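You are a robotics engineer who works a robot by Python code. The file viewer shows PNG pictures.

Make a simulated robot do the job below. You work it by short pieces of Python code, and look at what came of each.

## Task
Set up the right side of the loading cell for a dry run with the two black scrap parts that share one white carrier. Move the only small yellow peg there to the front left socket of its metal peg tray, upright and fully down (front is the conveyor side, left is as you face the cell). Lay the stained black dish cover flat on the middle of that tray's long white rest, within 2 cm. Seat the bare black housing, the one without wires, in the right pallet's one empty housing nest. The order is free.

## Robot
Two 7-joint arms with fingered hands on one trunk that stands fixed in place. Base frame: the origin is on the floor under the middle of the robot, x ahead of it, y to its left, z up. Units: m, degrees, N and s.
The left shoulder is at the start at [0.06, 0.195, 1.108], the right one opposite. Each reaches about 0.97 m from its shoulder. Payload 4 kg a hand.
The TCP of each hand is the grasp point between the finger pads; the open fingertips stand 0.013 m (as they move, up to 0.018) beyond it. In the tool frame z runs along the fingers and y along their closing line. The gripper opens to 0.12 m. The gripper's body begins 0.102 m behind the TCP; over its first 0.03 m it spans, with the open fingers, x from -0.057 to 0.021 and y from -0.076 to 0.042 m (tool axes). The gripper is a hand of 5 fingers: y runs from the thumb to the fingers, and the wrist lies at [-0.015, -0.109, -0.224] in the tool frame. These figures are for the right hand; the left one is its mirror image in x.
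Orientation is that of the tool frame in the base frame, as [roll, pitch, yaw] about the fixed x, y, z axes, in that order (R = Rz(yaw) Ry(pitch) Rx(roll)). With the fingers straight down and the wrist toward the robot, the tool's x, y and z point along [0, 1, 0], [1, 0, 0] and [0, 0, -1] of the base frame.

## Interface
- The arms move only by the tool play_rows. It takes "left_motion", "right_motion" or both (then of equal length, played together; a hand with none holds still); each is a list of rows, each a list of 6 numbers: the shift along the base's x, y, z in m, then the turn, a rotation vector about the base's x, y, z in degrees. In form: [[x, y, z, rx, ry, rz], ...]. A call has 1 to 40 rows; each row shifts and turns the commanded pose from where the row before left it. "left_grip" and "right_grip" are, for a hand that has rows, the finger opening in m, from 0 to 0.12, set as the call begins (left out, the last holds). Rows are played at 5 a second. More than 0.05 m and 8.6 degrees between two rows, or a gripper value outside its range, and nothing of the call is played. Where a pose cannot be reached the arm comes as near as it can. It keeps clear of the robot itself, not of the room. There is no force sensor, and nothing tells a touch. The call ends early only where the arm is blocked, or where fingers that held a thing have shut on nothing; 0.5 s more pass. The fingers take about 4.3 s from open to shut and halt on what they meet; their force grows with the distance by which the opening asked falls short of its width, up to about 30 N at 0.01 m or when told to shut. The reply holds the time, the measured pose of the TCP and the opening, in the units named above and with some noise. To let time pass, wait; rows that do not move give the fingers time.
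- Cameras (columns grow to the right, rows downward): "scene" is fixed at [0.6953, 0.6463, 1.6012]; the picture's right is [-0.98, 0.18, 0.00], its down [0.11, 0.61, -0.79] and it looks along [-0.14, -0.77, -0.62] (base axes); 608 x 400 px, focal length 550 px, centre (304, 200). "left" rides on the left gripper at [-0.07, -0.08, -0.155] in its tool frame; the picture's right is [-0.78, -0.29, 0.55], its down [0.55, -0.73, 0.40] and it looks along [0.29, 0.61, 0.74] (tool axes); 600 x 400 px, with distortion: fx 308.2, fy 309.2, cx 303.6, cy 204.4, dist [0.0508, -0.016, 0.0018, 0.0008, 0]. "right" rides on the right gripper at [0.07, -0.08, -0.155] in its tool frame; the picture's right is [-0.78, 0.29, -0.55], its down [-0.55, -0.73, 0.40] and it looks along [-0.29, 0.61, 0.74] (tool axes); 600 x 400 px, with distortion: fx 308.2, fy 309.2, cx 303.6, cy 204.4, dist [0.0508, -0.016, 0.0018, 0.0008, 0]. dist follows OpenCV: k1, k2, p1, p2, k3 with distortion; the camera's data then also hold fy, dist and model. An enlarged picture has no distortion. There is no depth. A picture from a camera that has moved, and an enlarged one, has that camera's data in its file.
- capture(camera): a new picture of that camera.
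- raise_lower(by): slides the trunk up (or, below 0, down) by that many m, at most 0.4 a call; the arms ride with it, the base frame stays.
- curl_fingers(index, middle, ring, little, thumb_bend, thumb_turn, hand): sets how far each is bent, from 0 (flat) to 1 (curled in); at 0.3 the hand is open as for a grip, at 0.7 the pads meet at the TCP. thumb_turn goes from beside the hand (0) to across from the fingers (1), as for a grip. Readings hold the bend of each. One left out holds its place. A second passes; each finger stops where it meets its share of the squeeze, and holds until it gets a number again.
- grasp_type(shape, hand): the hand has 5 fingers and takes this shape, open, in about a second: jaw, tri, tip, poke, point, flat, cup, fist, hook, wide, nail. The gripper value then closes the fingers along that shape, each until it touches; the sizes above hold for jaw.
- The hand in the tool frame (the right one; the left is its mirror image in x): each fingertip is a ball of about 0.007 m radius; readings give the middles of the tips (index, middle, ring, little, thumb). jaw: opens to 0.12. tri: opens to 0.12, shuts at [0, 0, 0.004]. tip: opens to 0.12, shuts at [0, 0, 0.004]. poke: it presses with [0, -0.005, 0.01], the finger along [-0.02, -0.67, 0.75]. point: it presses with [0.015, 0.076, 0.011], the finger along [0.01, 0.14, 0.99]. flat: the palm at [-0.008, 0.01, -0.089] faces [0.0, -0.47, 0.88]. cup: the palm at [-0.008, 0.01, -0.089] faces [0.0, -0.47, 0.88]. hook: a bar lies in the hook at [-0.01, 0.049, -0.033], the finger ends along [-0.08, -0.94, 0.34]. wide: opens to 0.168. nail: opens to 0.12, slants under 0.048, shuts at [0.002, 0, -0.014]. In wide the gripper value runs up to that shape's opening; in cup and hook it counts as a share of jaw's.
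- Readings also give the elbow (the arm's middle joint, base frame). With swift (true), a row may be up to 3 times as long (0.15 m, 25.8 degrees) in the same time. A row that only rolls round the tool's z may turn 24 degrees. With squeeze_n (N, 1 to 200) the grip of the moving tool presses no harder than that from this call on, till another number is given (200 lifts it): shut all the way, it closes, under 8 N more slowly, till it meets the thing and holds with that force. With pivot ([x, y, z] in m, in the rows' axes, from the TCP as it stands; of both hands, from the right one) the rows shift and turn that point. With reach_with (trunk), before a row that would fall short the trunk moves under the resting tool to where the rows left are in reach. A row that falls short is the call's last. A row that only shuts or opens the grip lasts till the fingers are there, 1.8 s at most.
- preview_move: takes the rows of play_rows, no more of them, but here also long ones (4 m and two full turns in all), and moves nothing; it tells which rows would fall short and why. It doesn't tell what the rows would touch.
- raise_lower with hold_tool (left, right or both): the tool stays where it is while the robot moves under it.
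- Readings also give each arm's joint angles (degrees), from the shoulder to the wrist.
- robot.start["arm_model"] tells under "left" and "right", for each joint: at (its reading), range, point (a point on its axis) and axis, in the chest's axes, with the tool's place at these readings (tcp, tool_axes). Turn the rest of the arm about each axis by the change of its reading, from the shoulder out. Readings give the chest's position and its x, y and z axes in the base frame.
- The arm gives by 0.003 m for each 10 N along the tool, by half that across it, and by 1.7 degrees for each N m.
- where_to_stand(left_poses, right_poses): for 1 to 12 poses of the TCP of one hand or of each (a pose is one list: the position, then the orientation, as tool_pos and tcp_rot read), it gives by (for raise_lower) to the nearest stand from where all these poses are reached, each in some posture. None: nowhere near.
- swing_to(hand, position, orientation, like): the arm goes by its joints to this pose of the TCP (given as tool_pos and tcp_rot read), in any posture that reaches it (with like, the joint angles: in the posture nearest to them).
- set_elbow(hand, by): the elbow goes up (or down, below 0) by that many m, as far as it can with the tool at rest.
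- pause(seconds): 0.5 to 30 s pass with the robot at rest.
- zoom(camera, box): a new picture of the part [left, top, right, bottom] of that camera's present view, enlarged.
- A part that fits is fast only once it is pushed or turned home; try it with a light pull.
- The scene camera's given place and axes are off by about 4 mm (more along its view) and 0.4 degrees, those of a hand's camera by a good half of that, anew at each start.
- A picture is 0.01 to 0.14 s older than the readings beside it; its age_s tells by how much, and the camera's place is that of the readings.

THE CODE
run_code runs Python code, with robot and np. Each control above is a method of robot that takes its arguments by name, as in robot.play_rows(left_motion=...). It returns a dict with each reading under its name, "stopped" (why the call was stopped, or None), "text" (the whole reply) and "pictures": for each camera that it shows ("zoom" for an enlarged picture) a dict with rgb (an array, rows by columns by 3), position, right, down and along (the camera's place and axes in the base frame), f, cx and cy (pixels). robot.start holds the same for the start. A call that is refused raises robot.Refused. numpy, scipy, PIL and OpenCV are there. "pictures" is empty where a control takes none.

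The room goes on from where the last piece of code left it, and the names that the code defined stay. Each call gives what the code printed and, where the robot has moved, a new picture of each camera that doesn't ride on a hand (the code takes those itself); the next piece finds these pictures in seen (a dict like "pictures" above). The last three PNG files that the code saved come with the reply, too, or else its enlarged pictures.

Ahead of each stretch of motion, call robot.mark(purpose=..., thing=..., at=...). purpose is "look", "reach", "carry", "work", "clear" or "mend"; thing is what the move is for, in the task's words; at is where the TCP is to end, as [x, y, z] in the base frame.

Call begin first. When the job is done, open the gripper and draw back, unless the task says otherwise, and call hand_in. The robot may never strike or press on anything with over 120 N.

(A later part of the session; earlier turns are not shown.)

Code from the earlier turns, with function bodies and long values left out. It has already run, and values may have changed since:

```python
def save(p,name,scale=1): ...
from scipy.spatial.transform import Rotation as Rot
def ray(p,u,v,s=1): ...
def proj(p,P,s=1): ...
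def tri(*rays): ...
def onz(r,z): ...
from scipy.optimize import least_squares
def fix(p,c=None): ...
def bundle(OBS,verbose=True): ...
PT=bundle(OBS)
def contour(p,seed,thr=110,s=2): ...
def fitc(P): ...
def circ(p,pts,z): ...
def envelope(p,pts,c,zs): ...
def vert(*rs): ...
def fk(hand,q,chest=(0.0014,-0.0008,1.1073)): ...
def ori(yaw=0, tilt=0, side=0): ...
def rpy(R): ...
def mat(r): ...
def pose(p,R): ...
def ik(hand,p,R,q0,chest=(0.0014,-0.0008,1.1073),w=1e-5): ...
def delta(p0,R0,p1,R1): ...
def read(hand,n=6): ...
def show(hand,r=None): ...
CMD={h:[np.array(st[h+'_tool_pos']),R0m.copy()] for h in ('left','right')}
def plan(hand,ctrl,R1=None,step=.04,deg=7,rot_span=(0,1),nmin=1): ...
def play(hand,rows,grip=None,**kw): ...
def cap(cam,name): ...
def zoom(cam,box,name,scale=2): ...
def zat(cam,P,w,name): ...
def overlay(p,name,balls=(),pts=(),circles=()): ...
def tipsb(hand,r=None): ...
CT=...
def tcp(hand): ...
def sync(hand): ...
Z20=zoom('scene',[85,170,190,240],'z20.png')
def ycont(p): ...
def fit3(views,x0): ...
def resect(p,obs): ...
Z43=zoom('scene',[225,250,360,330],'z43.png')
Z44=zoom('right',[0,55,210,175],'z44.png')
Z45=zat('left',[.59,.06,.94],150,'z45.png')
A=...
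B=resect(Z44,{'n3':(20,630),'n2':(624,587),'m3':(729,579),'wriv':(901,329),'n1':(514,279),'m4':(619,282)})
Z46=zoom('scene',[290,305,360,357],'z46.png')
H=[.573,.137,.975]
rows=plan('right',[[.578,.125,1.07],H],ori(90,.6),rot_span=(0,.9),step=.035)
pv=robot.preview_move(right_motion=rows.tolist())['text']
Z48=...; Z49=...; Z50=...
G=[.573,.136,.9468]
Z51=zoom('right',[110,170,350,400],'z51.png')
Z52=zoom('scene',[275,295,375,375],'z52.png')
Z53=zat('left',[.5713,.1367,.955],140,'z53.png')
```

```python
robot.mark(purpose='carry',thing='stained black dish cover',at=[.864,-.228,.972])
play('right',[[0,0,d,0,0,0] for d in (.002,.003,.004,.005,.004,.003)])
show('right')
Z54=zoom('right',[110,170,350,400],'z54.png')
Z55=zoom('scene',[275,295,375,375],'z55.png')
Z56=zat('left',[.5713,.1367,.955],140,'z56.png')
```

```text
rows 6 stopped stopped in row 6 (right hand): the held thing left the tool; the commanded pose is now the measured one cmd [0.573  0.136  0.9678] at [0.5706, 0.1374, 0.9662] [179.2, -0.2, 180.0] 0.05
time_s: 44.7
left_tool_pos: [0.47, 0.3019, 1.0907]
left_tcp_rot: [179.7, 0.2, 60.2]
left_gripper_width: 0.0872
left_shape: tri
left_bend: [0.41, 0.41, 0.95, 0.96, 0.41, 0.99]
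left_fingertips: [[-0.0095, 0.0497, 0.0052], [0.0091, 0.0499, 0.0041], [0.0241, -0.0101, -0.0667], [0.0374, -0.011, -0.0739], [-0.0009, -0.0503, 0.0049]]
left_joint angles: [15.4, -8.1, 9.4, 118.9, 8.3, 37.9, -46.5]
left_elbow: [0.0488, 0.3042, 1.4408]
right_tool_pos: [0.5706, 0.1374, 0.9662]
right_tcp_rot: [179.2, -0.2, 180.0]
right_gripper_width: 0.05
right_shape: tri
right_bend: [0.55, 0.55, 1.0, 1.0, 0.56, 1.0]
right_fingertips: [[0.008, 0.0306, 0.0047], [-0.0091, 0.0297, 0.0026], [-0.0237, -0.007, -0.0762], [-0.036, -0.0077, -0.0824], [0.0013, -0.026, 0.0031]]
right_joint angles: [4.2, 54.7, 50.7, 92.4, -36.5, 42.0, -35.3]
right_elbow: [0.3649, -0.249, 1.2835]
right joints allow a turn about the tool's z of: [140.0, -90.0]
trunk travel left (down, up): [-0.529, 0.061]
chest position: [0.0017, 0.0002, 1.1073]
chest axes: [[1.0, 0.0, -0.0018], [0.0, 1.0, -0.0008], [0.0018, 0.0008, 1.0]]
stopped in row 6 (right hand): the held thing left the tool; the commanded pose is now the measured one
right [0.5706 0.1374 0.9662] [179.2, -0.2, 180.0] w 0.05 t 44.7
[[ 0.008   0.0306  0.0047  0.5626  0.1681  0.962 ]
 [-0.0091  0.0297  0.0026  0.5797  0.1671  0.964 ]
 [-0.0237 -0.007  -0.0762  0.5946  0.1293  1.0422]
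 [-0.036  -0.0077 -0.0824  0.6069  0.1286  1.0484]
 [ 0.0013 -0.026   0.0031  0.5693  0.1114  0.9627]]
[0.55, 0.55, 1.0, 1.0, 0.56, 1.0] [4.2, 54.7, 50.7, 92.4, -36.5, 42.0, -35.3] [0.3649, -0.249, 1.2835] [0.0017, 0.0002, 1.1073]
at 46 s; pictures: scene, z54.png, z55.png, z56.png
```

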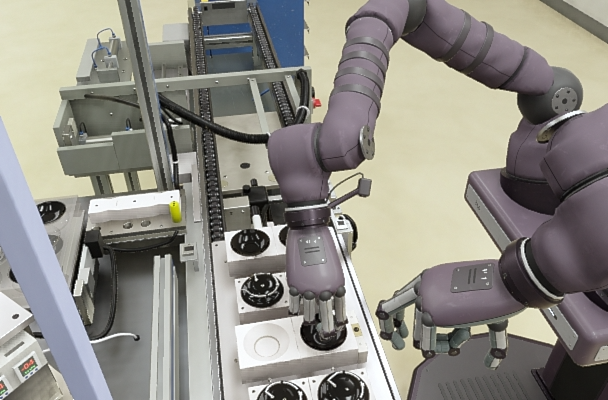

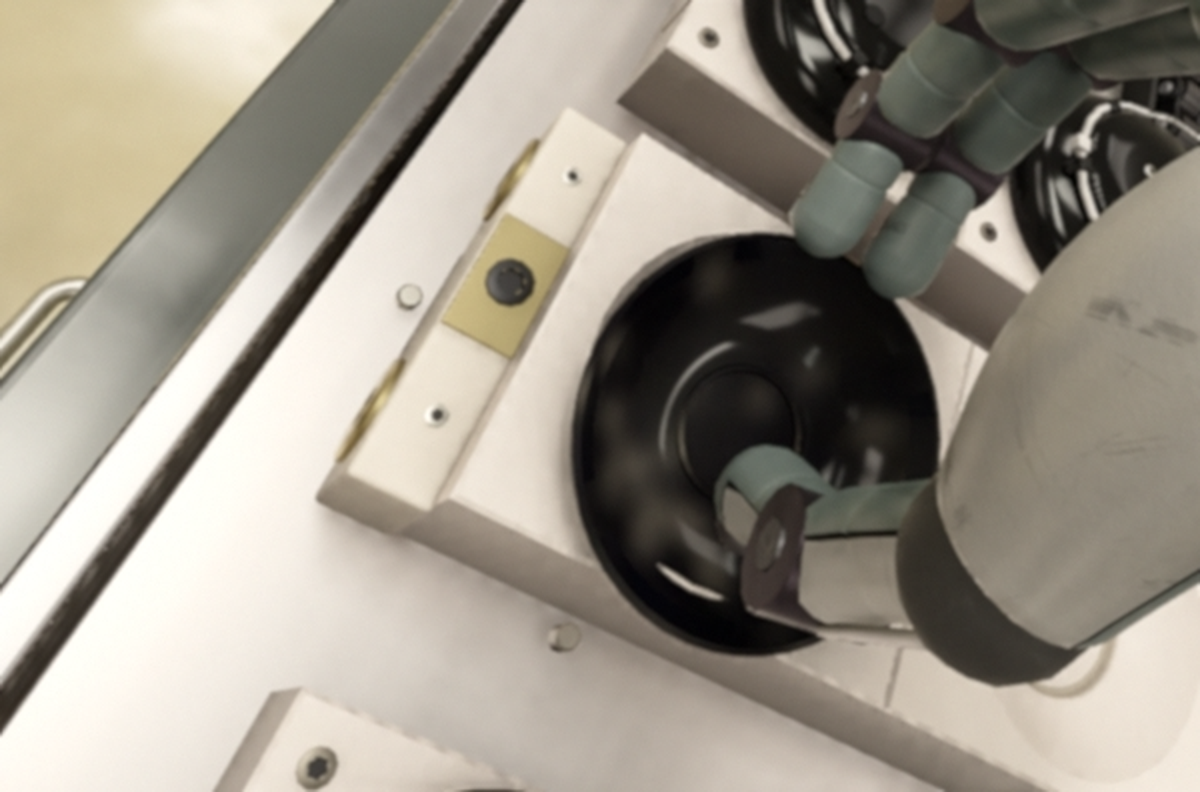

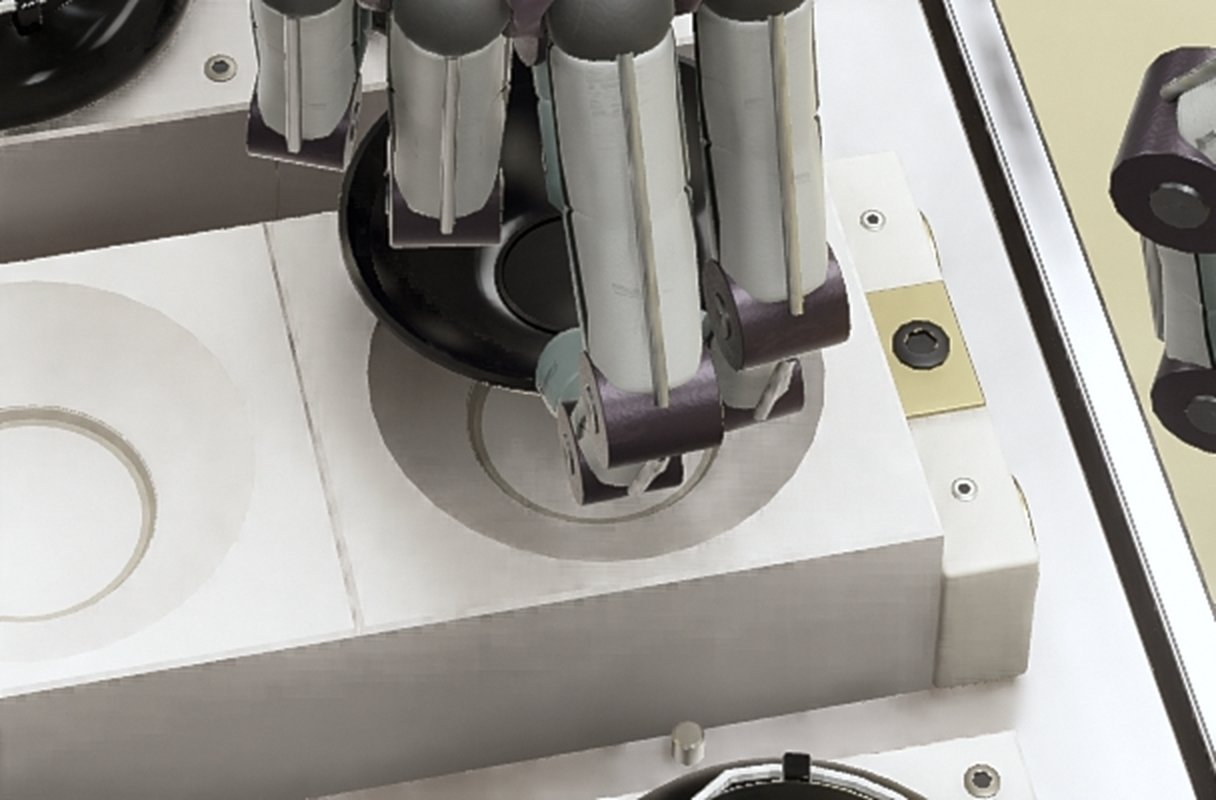

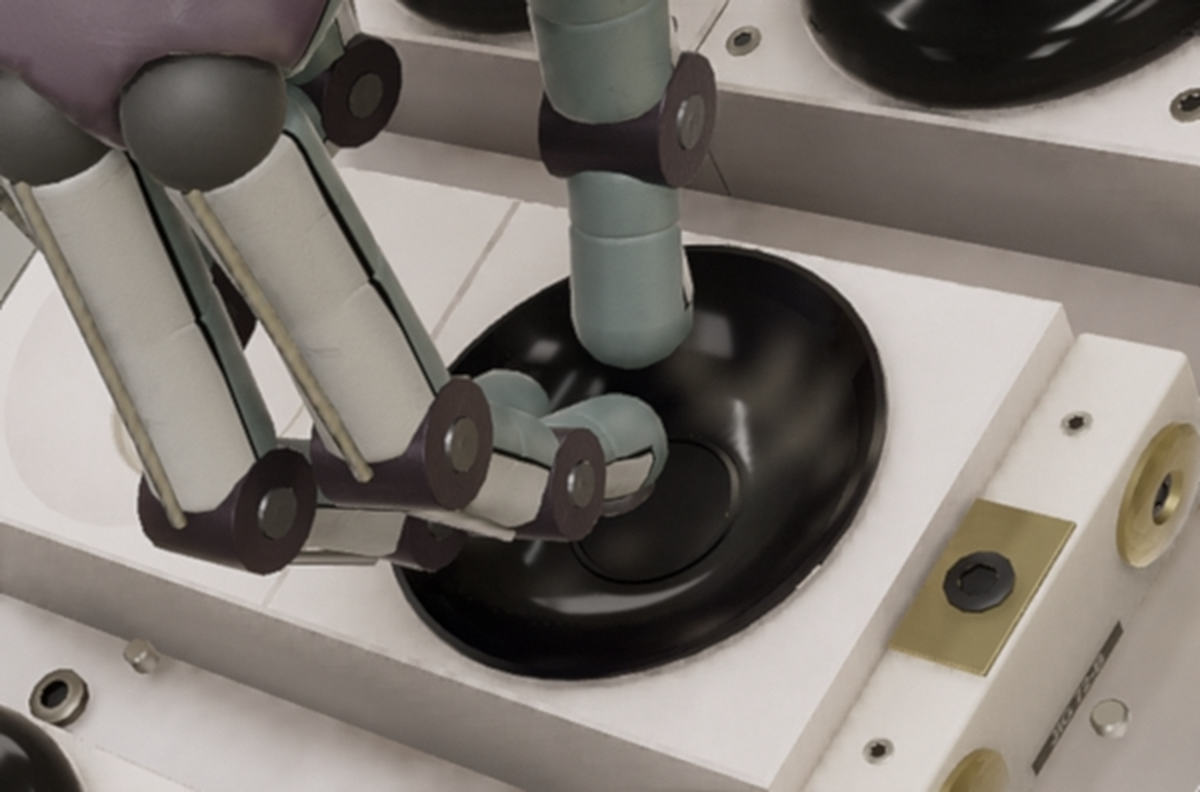

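```python
Z57=zoom('right',[110,170,350,400],'z57.png')
Z58=zoom('scene',[275,295,375,375],'z58.png')
Z59=zat('left',[.5713,.1367,.955],140,'z59.png')
overlay(Z58,'z58.png',circles=[([.5713,.1373,.9417],.0356)])
print(tcp('right'))
A=resect(Z53,{'cscrew':(979,581),'n1':(655,31),'n4':(1191,104)})
d53=[(390,490),(420,410),(480,330),(560,277),(640,252),(700,247),(830,285),(875,350),(885,420),(865,500),(810,575),(740,635),(660,672),(600,682)]
print('dish at grip',circ(A,d53,.9412))
A=resect(Z50,{'cscrew':(979,581),'n1':(660,28),'n4':(1191,104)})
print('dish before',circ(A,contour(Z50,(650,450),70)[::6],.9412))
print('pocket top',circ(Z55,[(375,325),(367,380),(385,455),(440,515),(520,552),(620,561),(720,535),(790,480),(823,410)],.938))
print('pocket2 top',circ(Z55,[(0,285),(60,282),(150,310),(220,370),(254,460),(235,560),(170,625),(60,660)],.938))
```

```text
(array([0.57  , 0.1392, 0.9671]), array([[-1.    ,  0.0009, -0.0054],
       [ 0.0008,  0.9999,  0.017 ],
       [ 0.0054,  0.017 , -0.9998]]))
shift [ 0.0015 -0.0067 -0.0093] [-27.    4.3  60.2   1.7 -21.3  -7.1]
dish at grip (array([0.568 , 0.1367, 0.0353]), 0.00018)
shift [ 0.0014 -0.0065 -0.0091] [-25.4   3.2  56.6   4.  -19.9  -7.9]
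dish before (array([0.5674, 0.1357, 0.0346]), 0.00012)
pocket top (array([0.5715, 0.1372, 0.0343]), 0.00017)
pocket2 top (array([0.6585, 0.1383, 0.0343]), 0.00022)
at 46 s; pictures: z57.png, z59.png, z58.png
```

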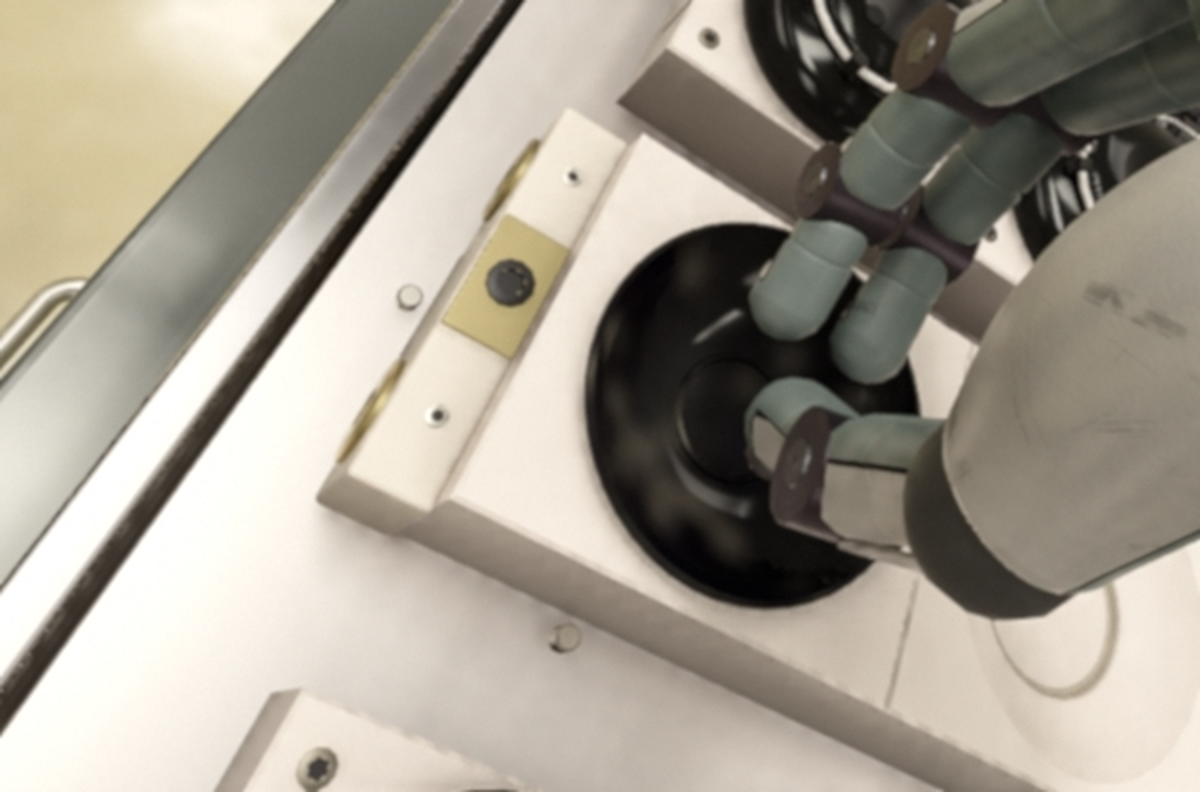

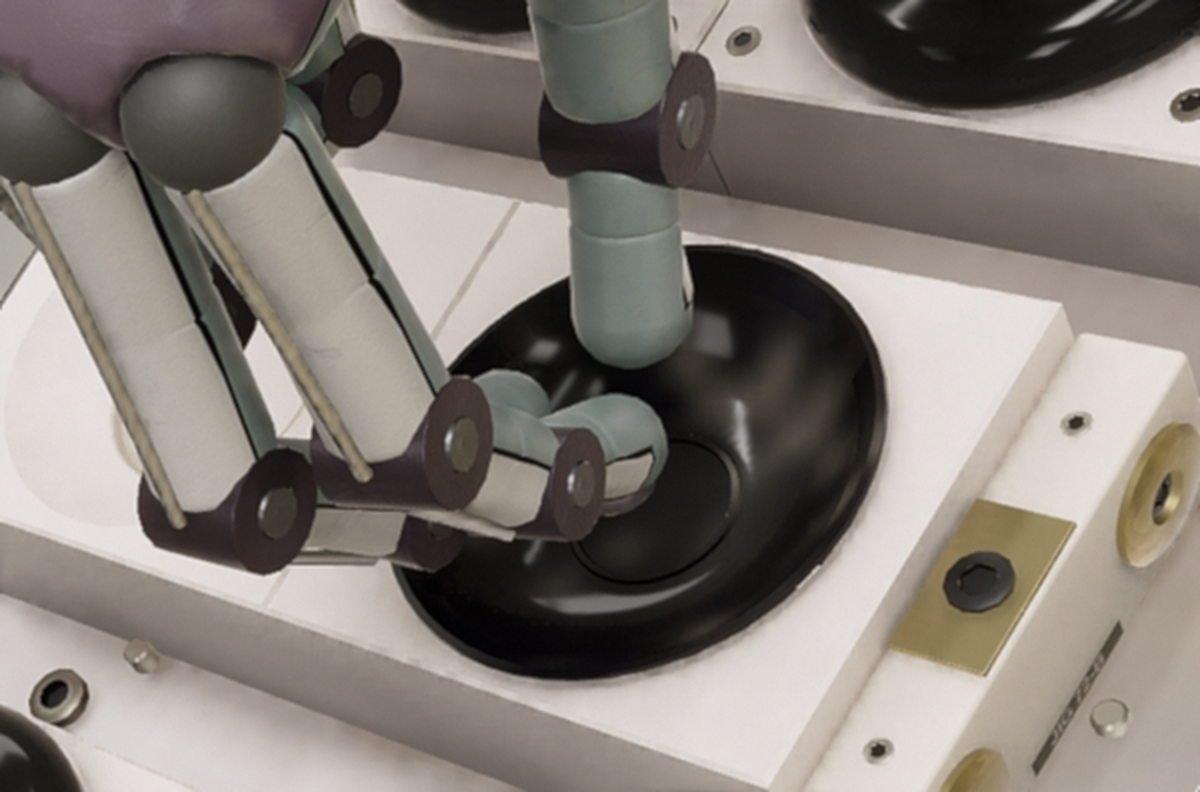

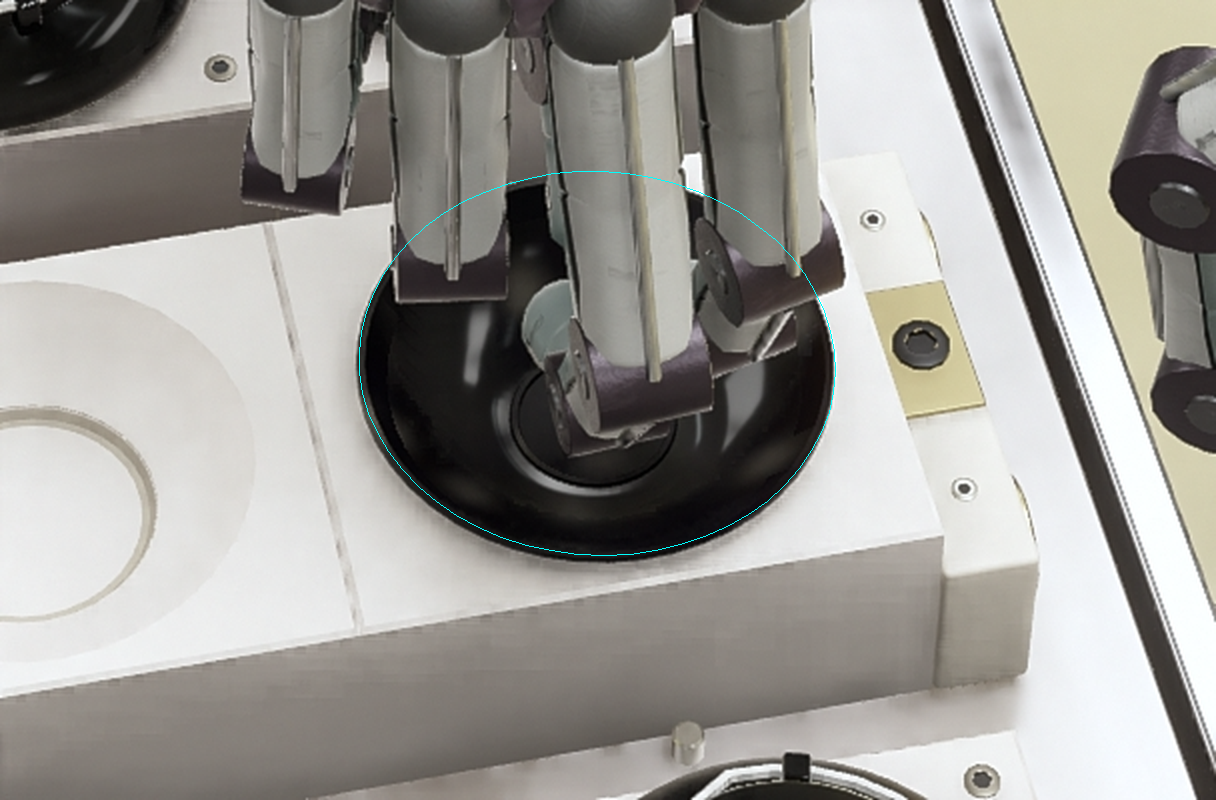

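```python
def fitdish(views,x0,rad=.0356):
    R=[ray(fix(p),u,v,2) for p,pts in views for u,v in pts];O=np.array([r[0] for r in R]);D=np.array([r[1] for r in R])
    def f(x):
        n=np.array([-x[3],-x[4],1.]);t=((x[:3]-O)@n)/(D@n);return np.linalg.norm(O+D*t[:,None]-x[:3],axis=1)-rad
    s=least_squares(lambda x:f(x)*1000,list(x0)+[0,0],x_scale=[.001,.001,.001,.02,.02],loss='cauchy',f_scale=.2)
    print('centre',s.x[:3],'slope deg (x,y)',np.degrees(s.x[3:]).round(2),'med',np.median(abs(s.fun)).round(3));return s.x
def edges(p,c,rad=.0356,span=.0035,n=120):
    q=fix(p);g=np.asarray(p['rgb']).astype(float).mean(2);from scipy.ndimage import map_coordinates as mc
    out=[]
    for a in np.linspace(0,2*np.pi,n,endpoint=False):
        rr=np.linspace(rad-span,rad+span,60);uv=proj(q,np.array(c)+rr[:,None]*[np.cos(a),np.sin(a),0])
        v=mc(g,[uv[:,1]-.5,uv[:,0]-.5],order=1,mode='nearest')
        if v[:6].max()<60 and v[-6:].min()>120:
            th=(v[:6].mean()+v[-6:].mean())/2;i=np.argmax(v>th);out.append(uv[i]*2)
    return np.array(out).reshape(-1,2)
A=resect(Z59,{'cscrew':(979,581),'n1':(743,40),'n4':(1191,104)})
B=resect(Z57,{'cscrew':(510,283),'cscrew2':(436,414),'n4':(316,767)})
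c=[.5713,.1375,.941]
fitdish([(p,edges(p,c)) for p in (A,B,Z58)],c)
A=resect(Z53,{'cscrew':(979,581),'m4':(659,29),'n4':(1191,104)})
B=resect(Z51,{'cscrew':(535,244),'cscrew2':(458,384),'n4':(331,763)})
fitdish([(p,edges(p,c)) for p in (A,B,Z52)],c)
print('true tcp at grip',B['position']-mat([178.9,-.1,179.9])@CT['right'][0])
A=resect(Z50,{'cscrew':(979,581),'m4':(659,28),'n4':(1191,104)})
B=resect(Z48,{'cscrew':(482,294),'cscrew2':(409,423),'n4':(288,760)})
fitdish([(p,edges(p,c)) for p in (A,B,Z49)],c)
print('true tcp hover',B['position']-mat([179.6,-.2,180])@CT['right'][0])
B=resect(Z57,{'cscrew':(510,283),'cscrew2':(436,414),'n4':(316,767)})
print('true tcp now',B['position']-tcp('right')[1]@CT['right'][0])
```

```text
shift [-0.0004 -0.0009  0.0001] [ 0.3 -0.4  0.3  0.2 -0.2 -0.1]
shift [-0.0017 -0.0018 -0.0001] [-0.2 -0.6 -0.6 -0.3 -0.2  0.9]
centre [0.5719 0.1376 0.9411] slope deg (x,y) [ 0.47 -1.18] med 0.128
shift [-0.0003 -0.0009  0.    ] [-0.1 -0.   1.2 -0.6 -0.6  0.2]
shift [-0.0009 -0.0019  0.0003] [-0.1  0.  -0.9 -1.4  0.4  1.6]
centre [0.5718 0.1382 0.9416] slope deg (x,y) [ 1.66 -0.36] med 0.104
true tcp at grip [0.5701 0.1374 0.9496]
shift [-0.0003 -0.001  -0.0001] [-0.2 -0.3  1.2  0.  -0.5 -0.1]
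shift [-0.0012 -0.001   0.0004] [ 0.5  0.  -0.8 -1.6 -0.2  1.3]
centre [0.5715 0.1372 0.9415] slope deg (x,y) [ 0.97 -0.55] med 0.119
true tcp hover [0.5705 0.1376 0.9773]
shift [-0.0017 -0.0018 -0.0001] [-0.2 -0.6 -0.6 -0.3 -0.2  0.9]
true tcp now [0.5683 0.1374 0.967 ]
at 46 s; pictures: none, as the robot has not moved
```

```python
B=resect(Z54,{'cscrew':(510,283),'cscrew2':(436,414),'n4':(316,767)})
p54=[(572,450),(578,390),(600,330),(640,275),(700,240),(760,232),(905,320),(932,380),(938,430),(585,525),(620,590),(680,642),(745,656),(810,643)]
for s0 in ([.571,.128,.95],):
    fitdish([(B,p54)],s0)
p55=[(338,225),(345,175),(375,120),(355,295),(400,345),(460,378),(530,391),(690,65)]
fitdish([(Z55,p55)],[.571,.12,.955])
print('bottom ring 54',[onz(ray(fix(B),741,432,2),z) for z in (.927,.932,.937,.942)])
print('bottom ring 55',[onz(ray(fix(Z55),582,274,2),z) for z in (.927,.932,.937,.942)])
# side view of the resting left hand's fingertips (same hand, similar opening)
Z60=zoom('scene',[372,290,432,355],'z60.png')
Z61=zat('left',[.568,.139,.968],60,'z61.png')
save({'rgb':Z20['rgb'][170:330,70:330]},'z20c.png',4)
```

```text
shift [-0.0018 -0.0017 -0.0001] [-0.3 -0.5 -0.7 -0.3 -0.2  0.8]
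centre [0.5703 0.1285 0.9524] slope deg (x,y) [-1.65  9.24] med 0.08
centre [0.5637 0.0732 0.8991] slope deg (x,y) [-6.93 -2.17] med 0.019
bottom ring 54 [array([0.575 , 0.1363, 0.927 ]), array([0.573 , 0.1342, 0.932 ]), array([0.571 , 0.1321, 0.937 ]), array([0.569 , 0.1299, 0.942 ])]
bottom ring 55 [array([0.5674, 0.1099, 0.927 ]), array([0.5683, 0.1139, 0.932 ]), array([0.5693, 0.1179, 0.937 ]), array([0.5702, 0.1218, 0.942 ])]
at 46 s; pictures: z60.png, z61.png, z20c.png
```

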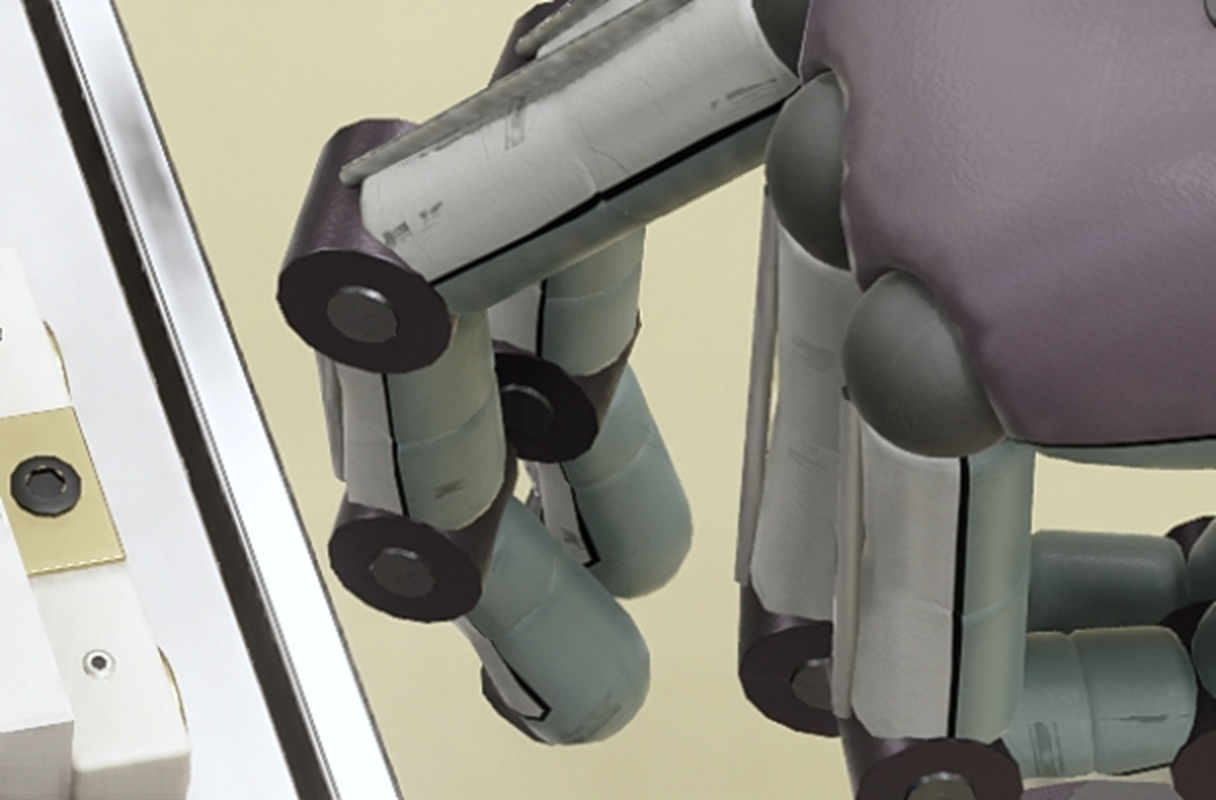

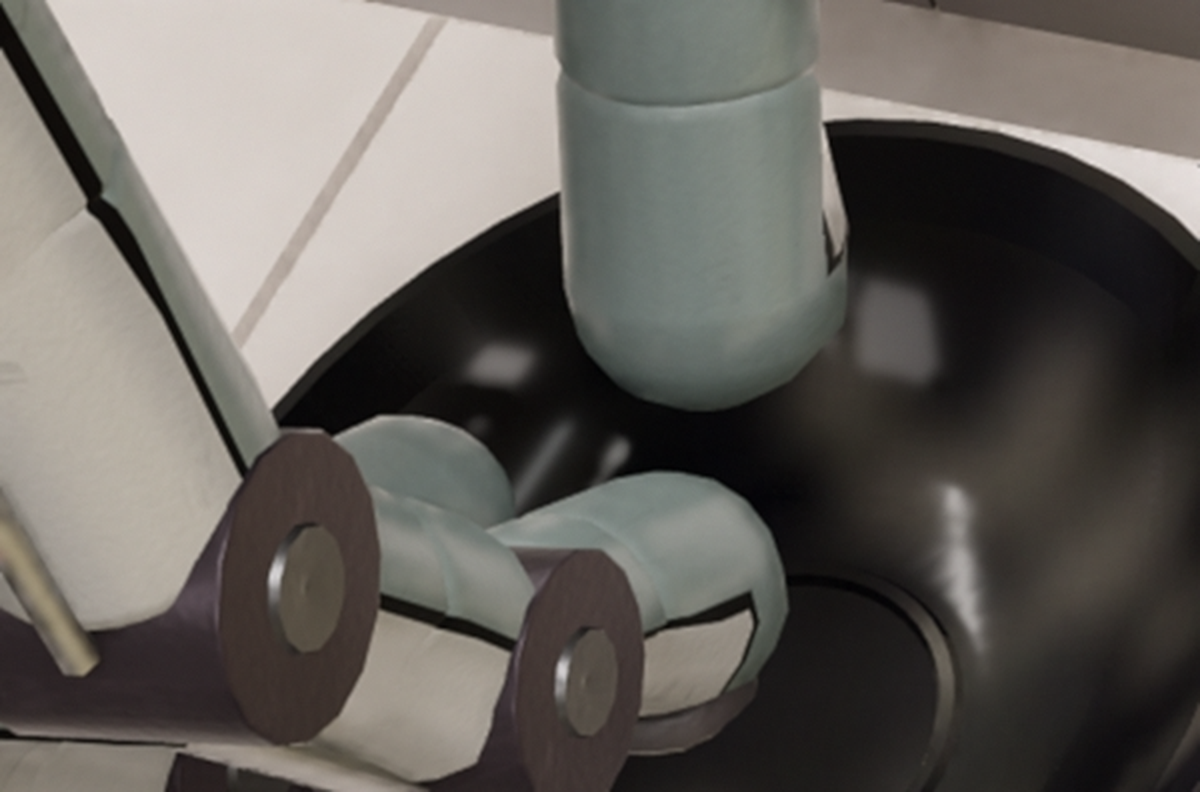

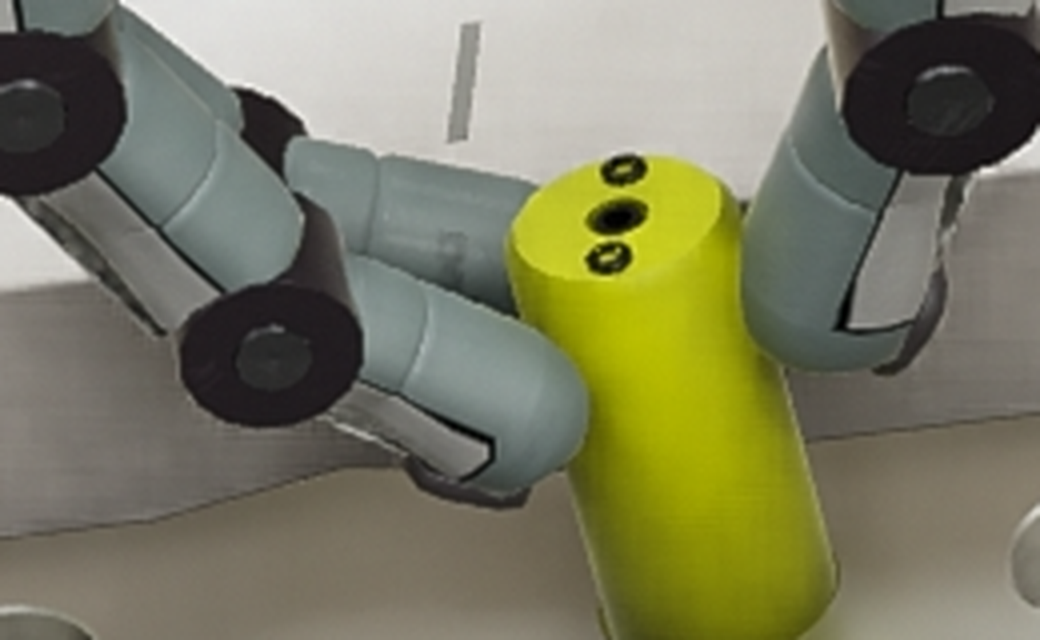

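```python
CMD['right']=[np.array([.5683,.1374,.967]),ori(90,.9)]
G=[.5725,.1362,.9455]
robot.mark(purpose='mend',thing='stained black dish cover',at=G)
r1=plan('right',[[G[0],G[1],.960]],ori(90,1.2),nmin=14)
c0=[x.copy() for x in CMD['right']];CMD['right']=[np.array([G[0],G[1],.960]),ori(90,1.2)]
r2=plan('right',[G],step=.006);CMD['right']=c0
play('right',np.r_[r1,r2],grip=.076)
Z62=zoom('right',[110,170,350,400],'z62.png')
play('right',[[0]*6],grip=.055,squeeze_n=8)
show('right')
Z63=zoom('right',[110,170,350,400],'z63.png')
Z64=zoom('scene',[275,295,375,375],'z64.png')
Z65=zat('left',[.5713,.1367,.955],140,'z65.png')
```

```text
rows 18 stopped None cmd [0.5725 0.1362 0.9455] at [0.5757, 0.137, 0.9458] [179.1, -0.1, -179.9] 0.0776
rows 1 stopped None cmd [0.5725 0.1362 0.9455] at [0.5757, 0.1374, 0.9462] [179.0, 0.0, 179.9] 0.0721
right [0.5757 0.1374 0.9462] [179.0, 0.0, 179.9] w 0.0721 t 52.1
[[ 0.0095  0.0432  0.0054  0.5663  0.1807  0.9416]
 [-0.008   0.0445  0.0034  0.5838  0.1819  0.9436]
 [-0.0245 -0.0091 -0.0733  0.6002  0.127   1.0193]
 [-0.0386 -0.0093 -0.078   0.6143  0.1267  1.024 ]
 [-0.0002 -0.0433  0.0043  0.5758  0.0942  0.9411]]
[0.45, 0.45, 0.99, 1.0, 0.46, 1.0] [4.3, 56.4, 49.3, 92.3, -37.2, 40.2, -36.2] [0.3692, -0.2489, 1.271] [0.0017, 0.0003, 1.1073]
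at 52 s; pictures: scene, z63.png, z64.png, z65.png
```

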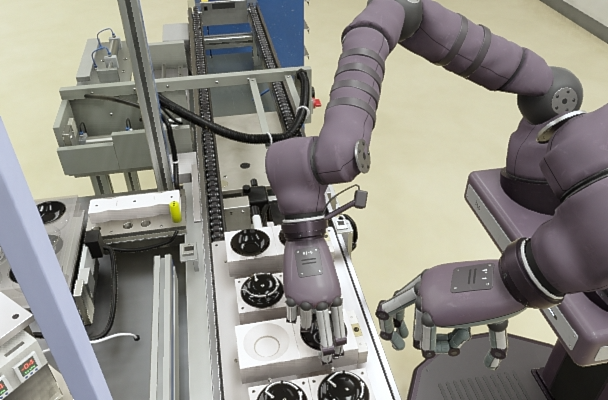

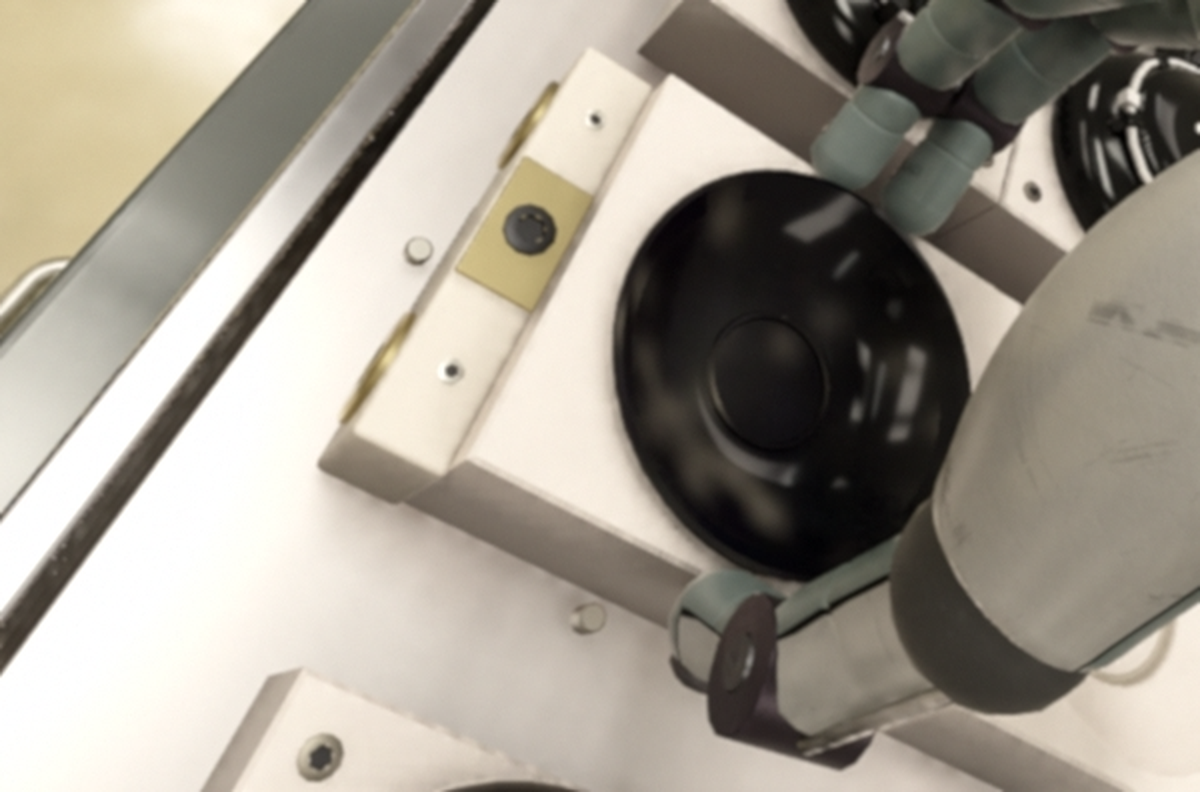

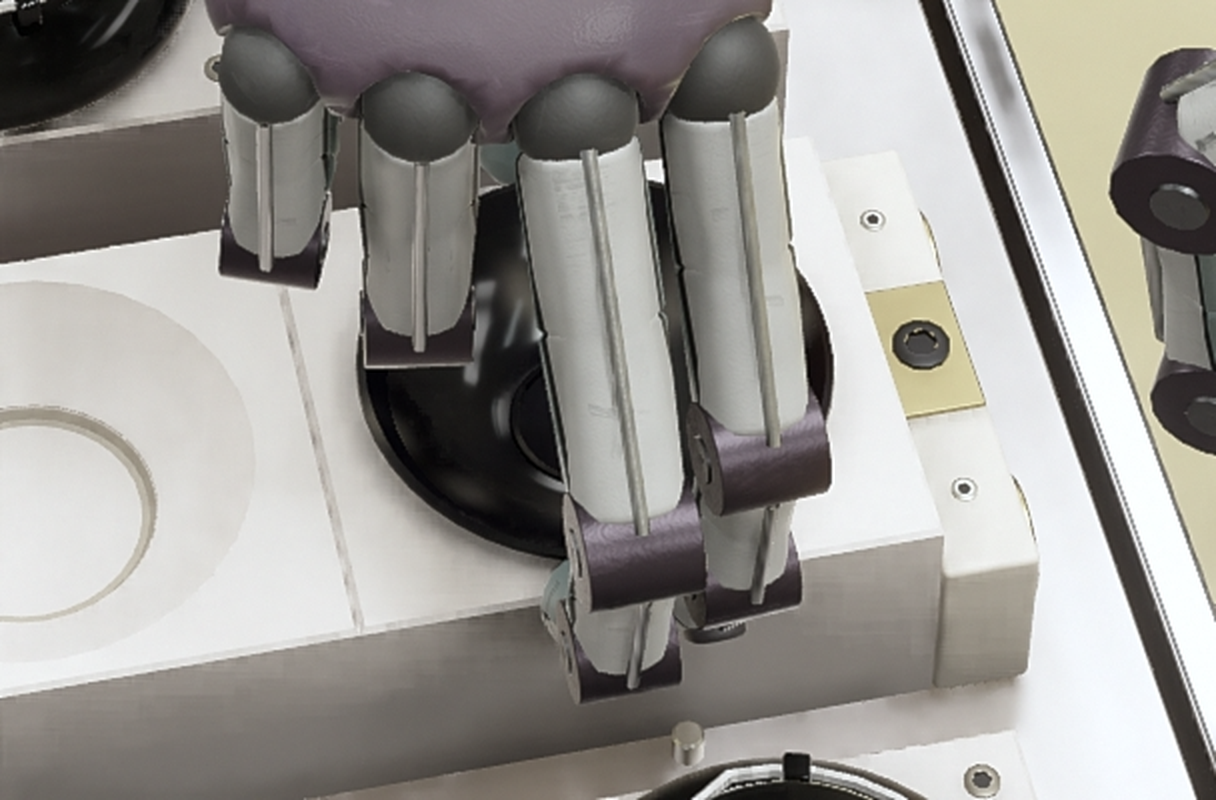

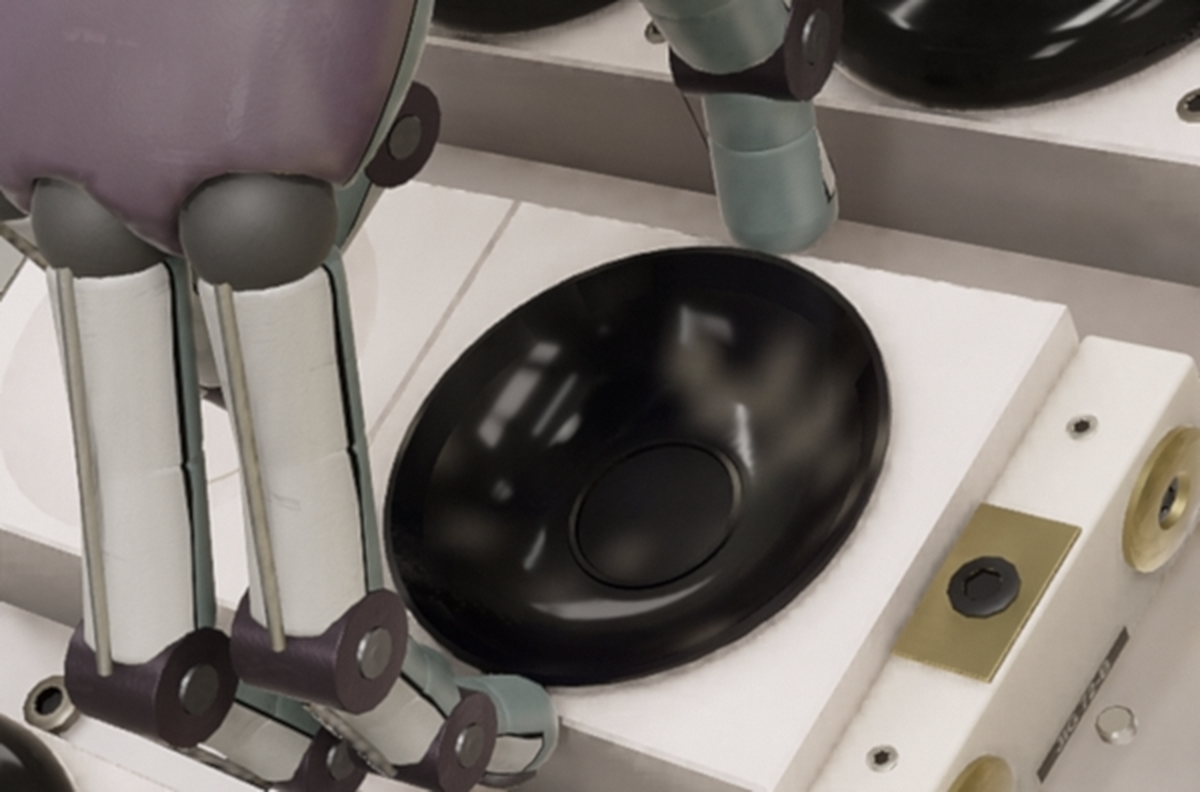

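```python
def truetcp(p,obs,hand='right'):
    B=resect(p,obs);A=np.stack([p['right'],p['down'],p['along']],1);R=Rot.from_matrix(A@CT[hand][1].T).as_matrix()
    P=B['position']-R@CT[hand][0];print('true tcp',P,rpy(R).round(2));return B,P,R
B,P,R=truetcp(Z63,{'cscrew':(530,229),'cscrew2':(451,370),'n4':(320,757)})
dx=float(np.clip(.5725-P[0],-.002,.002));dz=float(np.clip(.9479-P[2],.001,.0025));print(dx,dz)
play('right',[[0]*6]+[[dx/3,0,dz/3,0,0,0]]*3+[[0]*6]*3,grip=.055,squeeze_n=2)
show('right')
Z66=zoom('right',[110,170,350,400],'z66.png')
Z67=zoom('scene',[275,295,375,375],'z67.png')
Z68=zat('left',[.5713,.1367,.955],140,'z68.png')
```

```text
shift [-0.0014 -0.0014  0.0005] [ 0.7 -0.1 -0.4 -1.1 -0.7  1. ]
true tcp [0.5723 0.1372 0.9454] [178.91  -0.21 179.97]
0.0001811932584506737 0.0025
rows 7 stopped None cmd [0.5727 0.1362 0.948 ] at [0.5741, 0.1366, 0.9484] [179.1, -0.1, -180.0] 0.0725
right [0.5741 0.1366 0.9484] [179.1, -0.1, -180.0] w 0.0725 t 53.6
[[ 0.0095  0.0432  0.0054  0.5646  0.1799  0.9437]
 [-0.0078  0.0436  0.0041  0.5819  0.1803  0.945 ]
 [-0.0239 -0.0089 -0.071   0.5981  0.1266  1.0192]
 [-0.0383 -0.0094 -0.0781  0.6125  0.126   1.0263]
 [ 0.0009 -0.0429  0.0042  0.5732  0.0938  0.9435]]
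[0.45, 0.45, 0.98, 0.99, 0.46, 0.99] [4.5, 56.3, 49.5, 92.3, -37.1, 40.6, -36.3] [0.3661, -0.2495, 1.2745] [0.0016, 0.0003, 1.1073]
at 54 s; pictures: scene, z66.png, z67.png, z68.png
```

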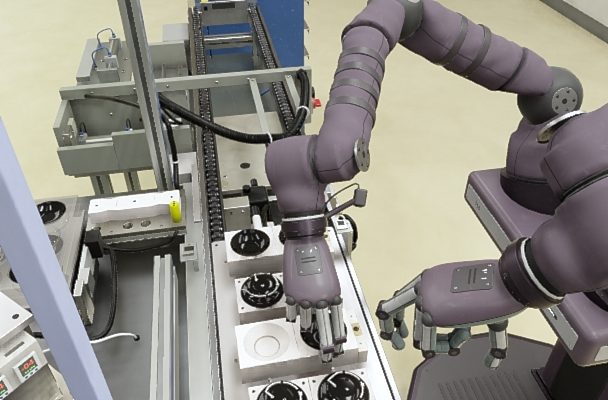

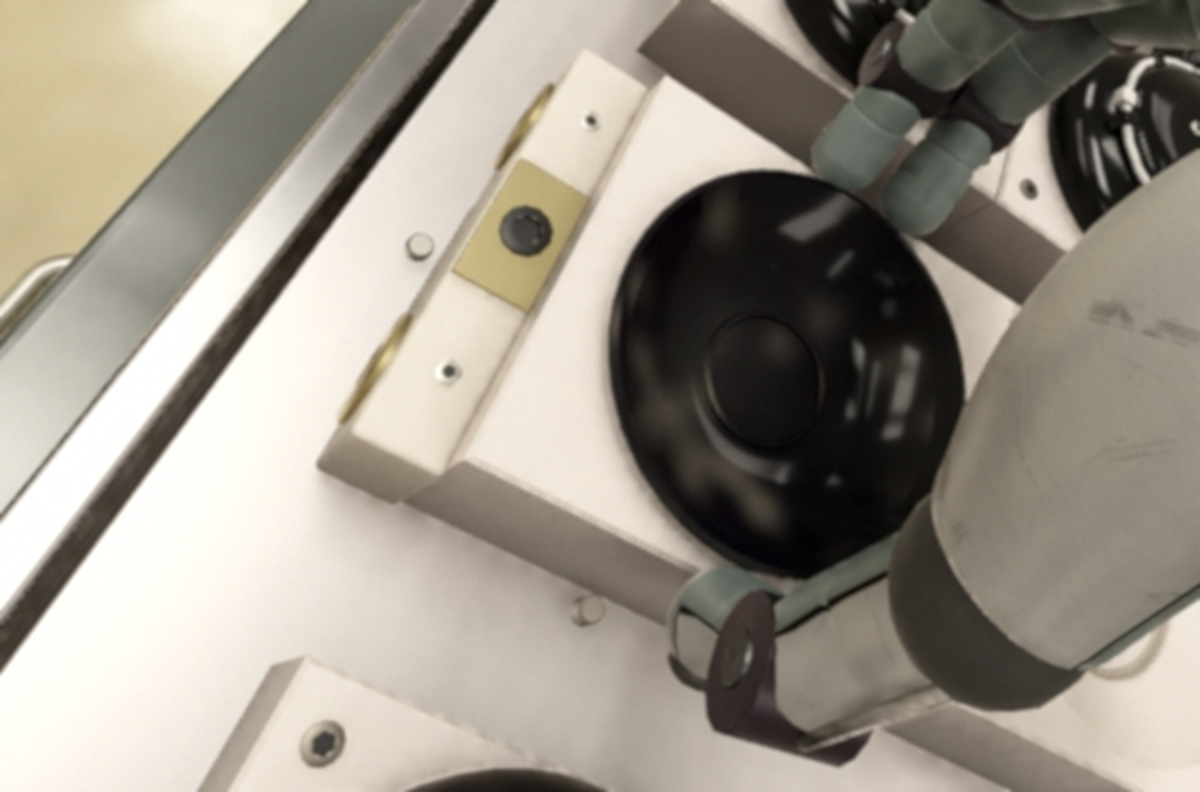

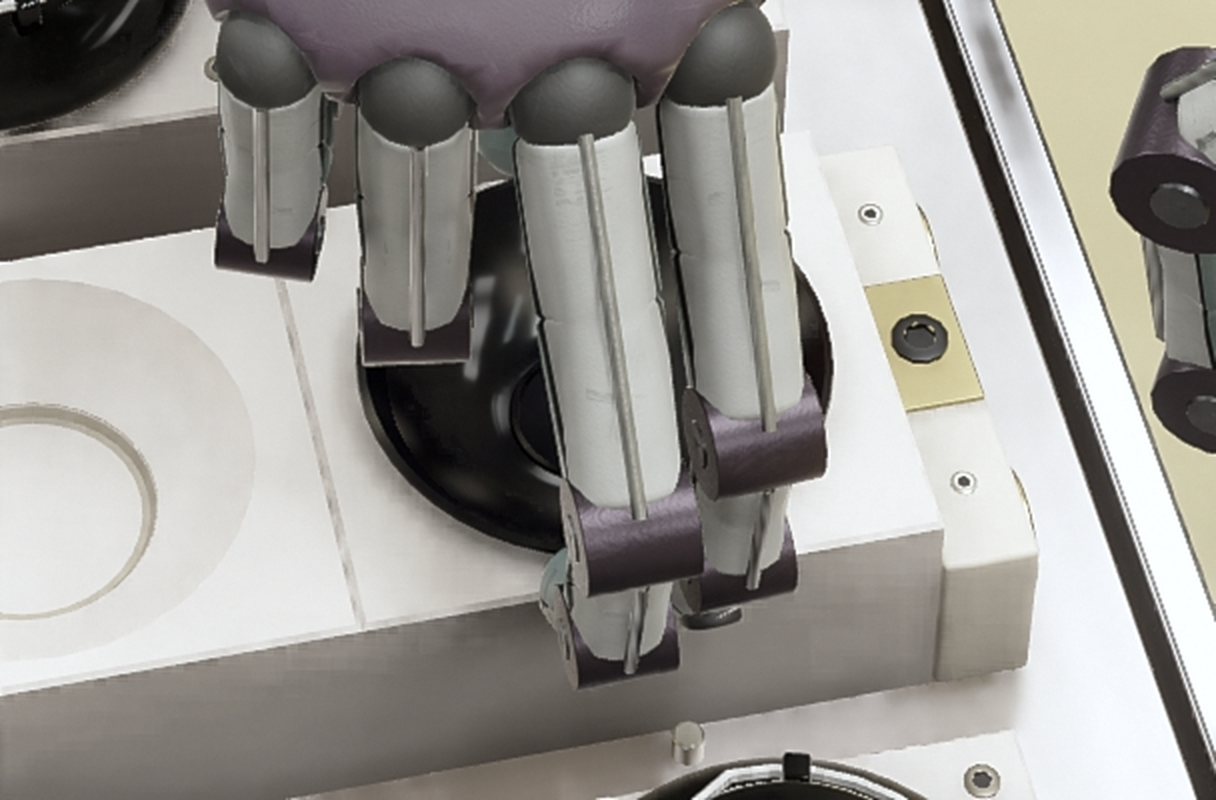

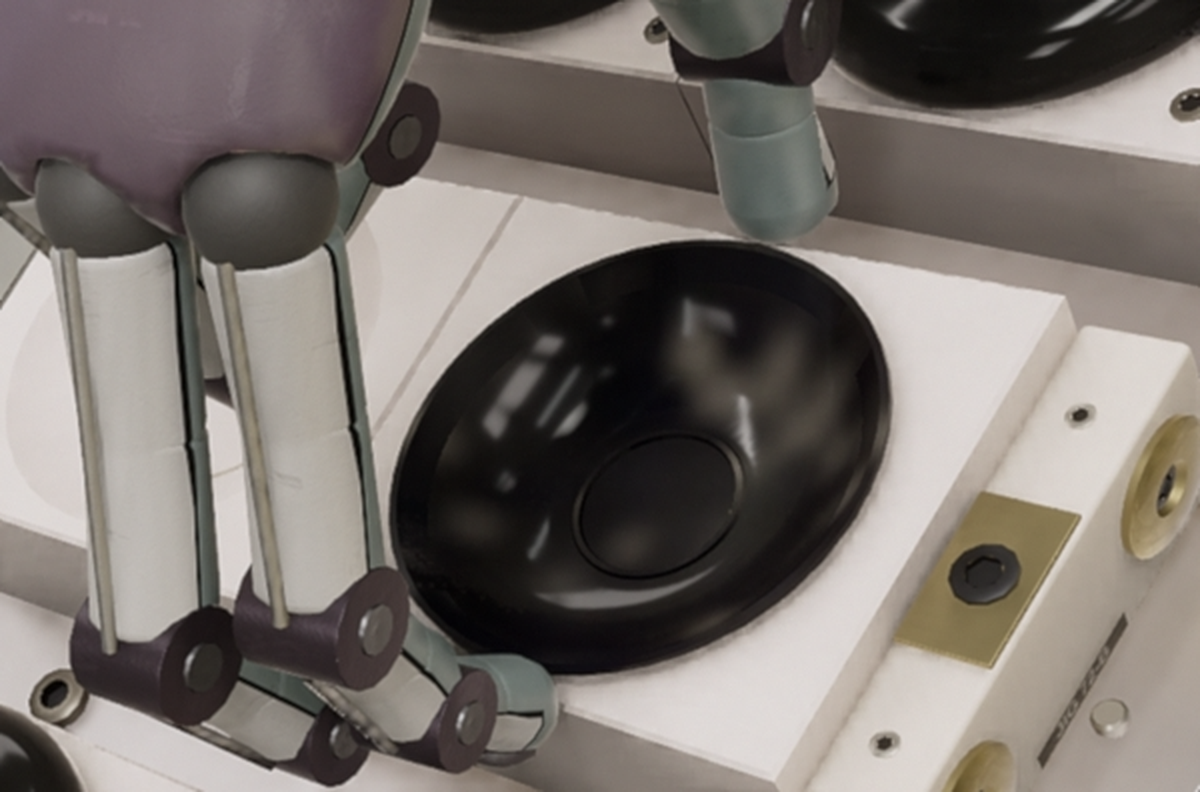

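```python
play('right',[[0]*6],grip=.077)
play('right',[[0]*6],grip=.055,squeeze_n=5)
show('right')
Z69=zoom('right',[110,170,350,400],'z69.png')
Z70=zoom('scene',[275,295,375,375],'z70.png')
Z71=zat('left',[.5713,.1367,.955],140,'z71.png')
```

```text
rows 1 stopped None cmd [0.5727 0.1362 0.948 ] at [0.5741, 0.1358, 0.9464] [179.1, -0.1, 179.9] 0.0755
rows 1 stopped None cmd [0.5727 0.1362 0.948 ] at [0.576, 0.1363, 0.9487] [178.8, 0.0, -180.0] 0.0669
right [0.576  0.1363 0.9487] [178.8, 0.0, -180.0] w 0.0669 t 55.7
[[ 0.0092  0.0404  0.0051  0.5668  0.1768  0.9444]
 [-0.0096  0.0417  0.0054  0.5856  0.1781  0.9442]
 [-0.0235 -0.0092 -0.0739  0.5995  0.1256  1.0224]
 [-0.0374 -0.0087 -0.079   0.6134  0.1259  1.0275]
 [ 0.0009 -0.039   0.0042  0.5751  0.0974  0.9437]]
[0.47, 0.47, 1.0, 1.0, 0.48, 1.0] [4.5, 56.3, 49.7, 92.2, -37.0, 40.6, -36.5] [0.3693, -0.2513, 1.2744] [0.0014, 0.0001, 1.1073]
at 56 s; pictures: scene, z69.png, z70.png, z71.png
```

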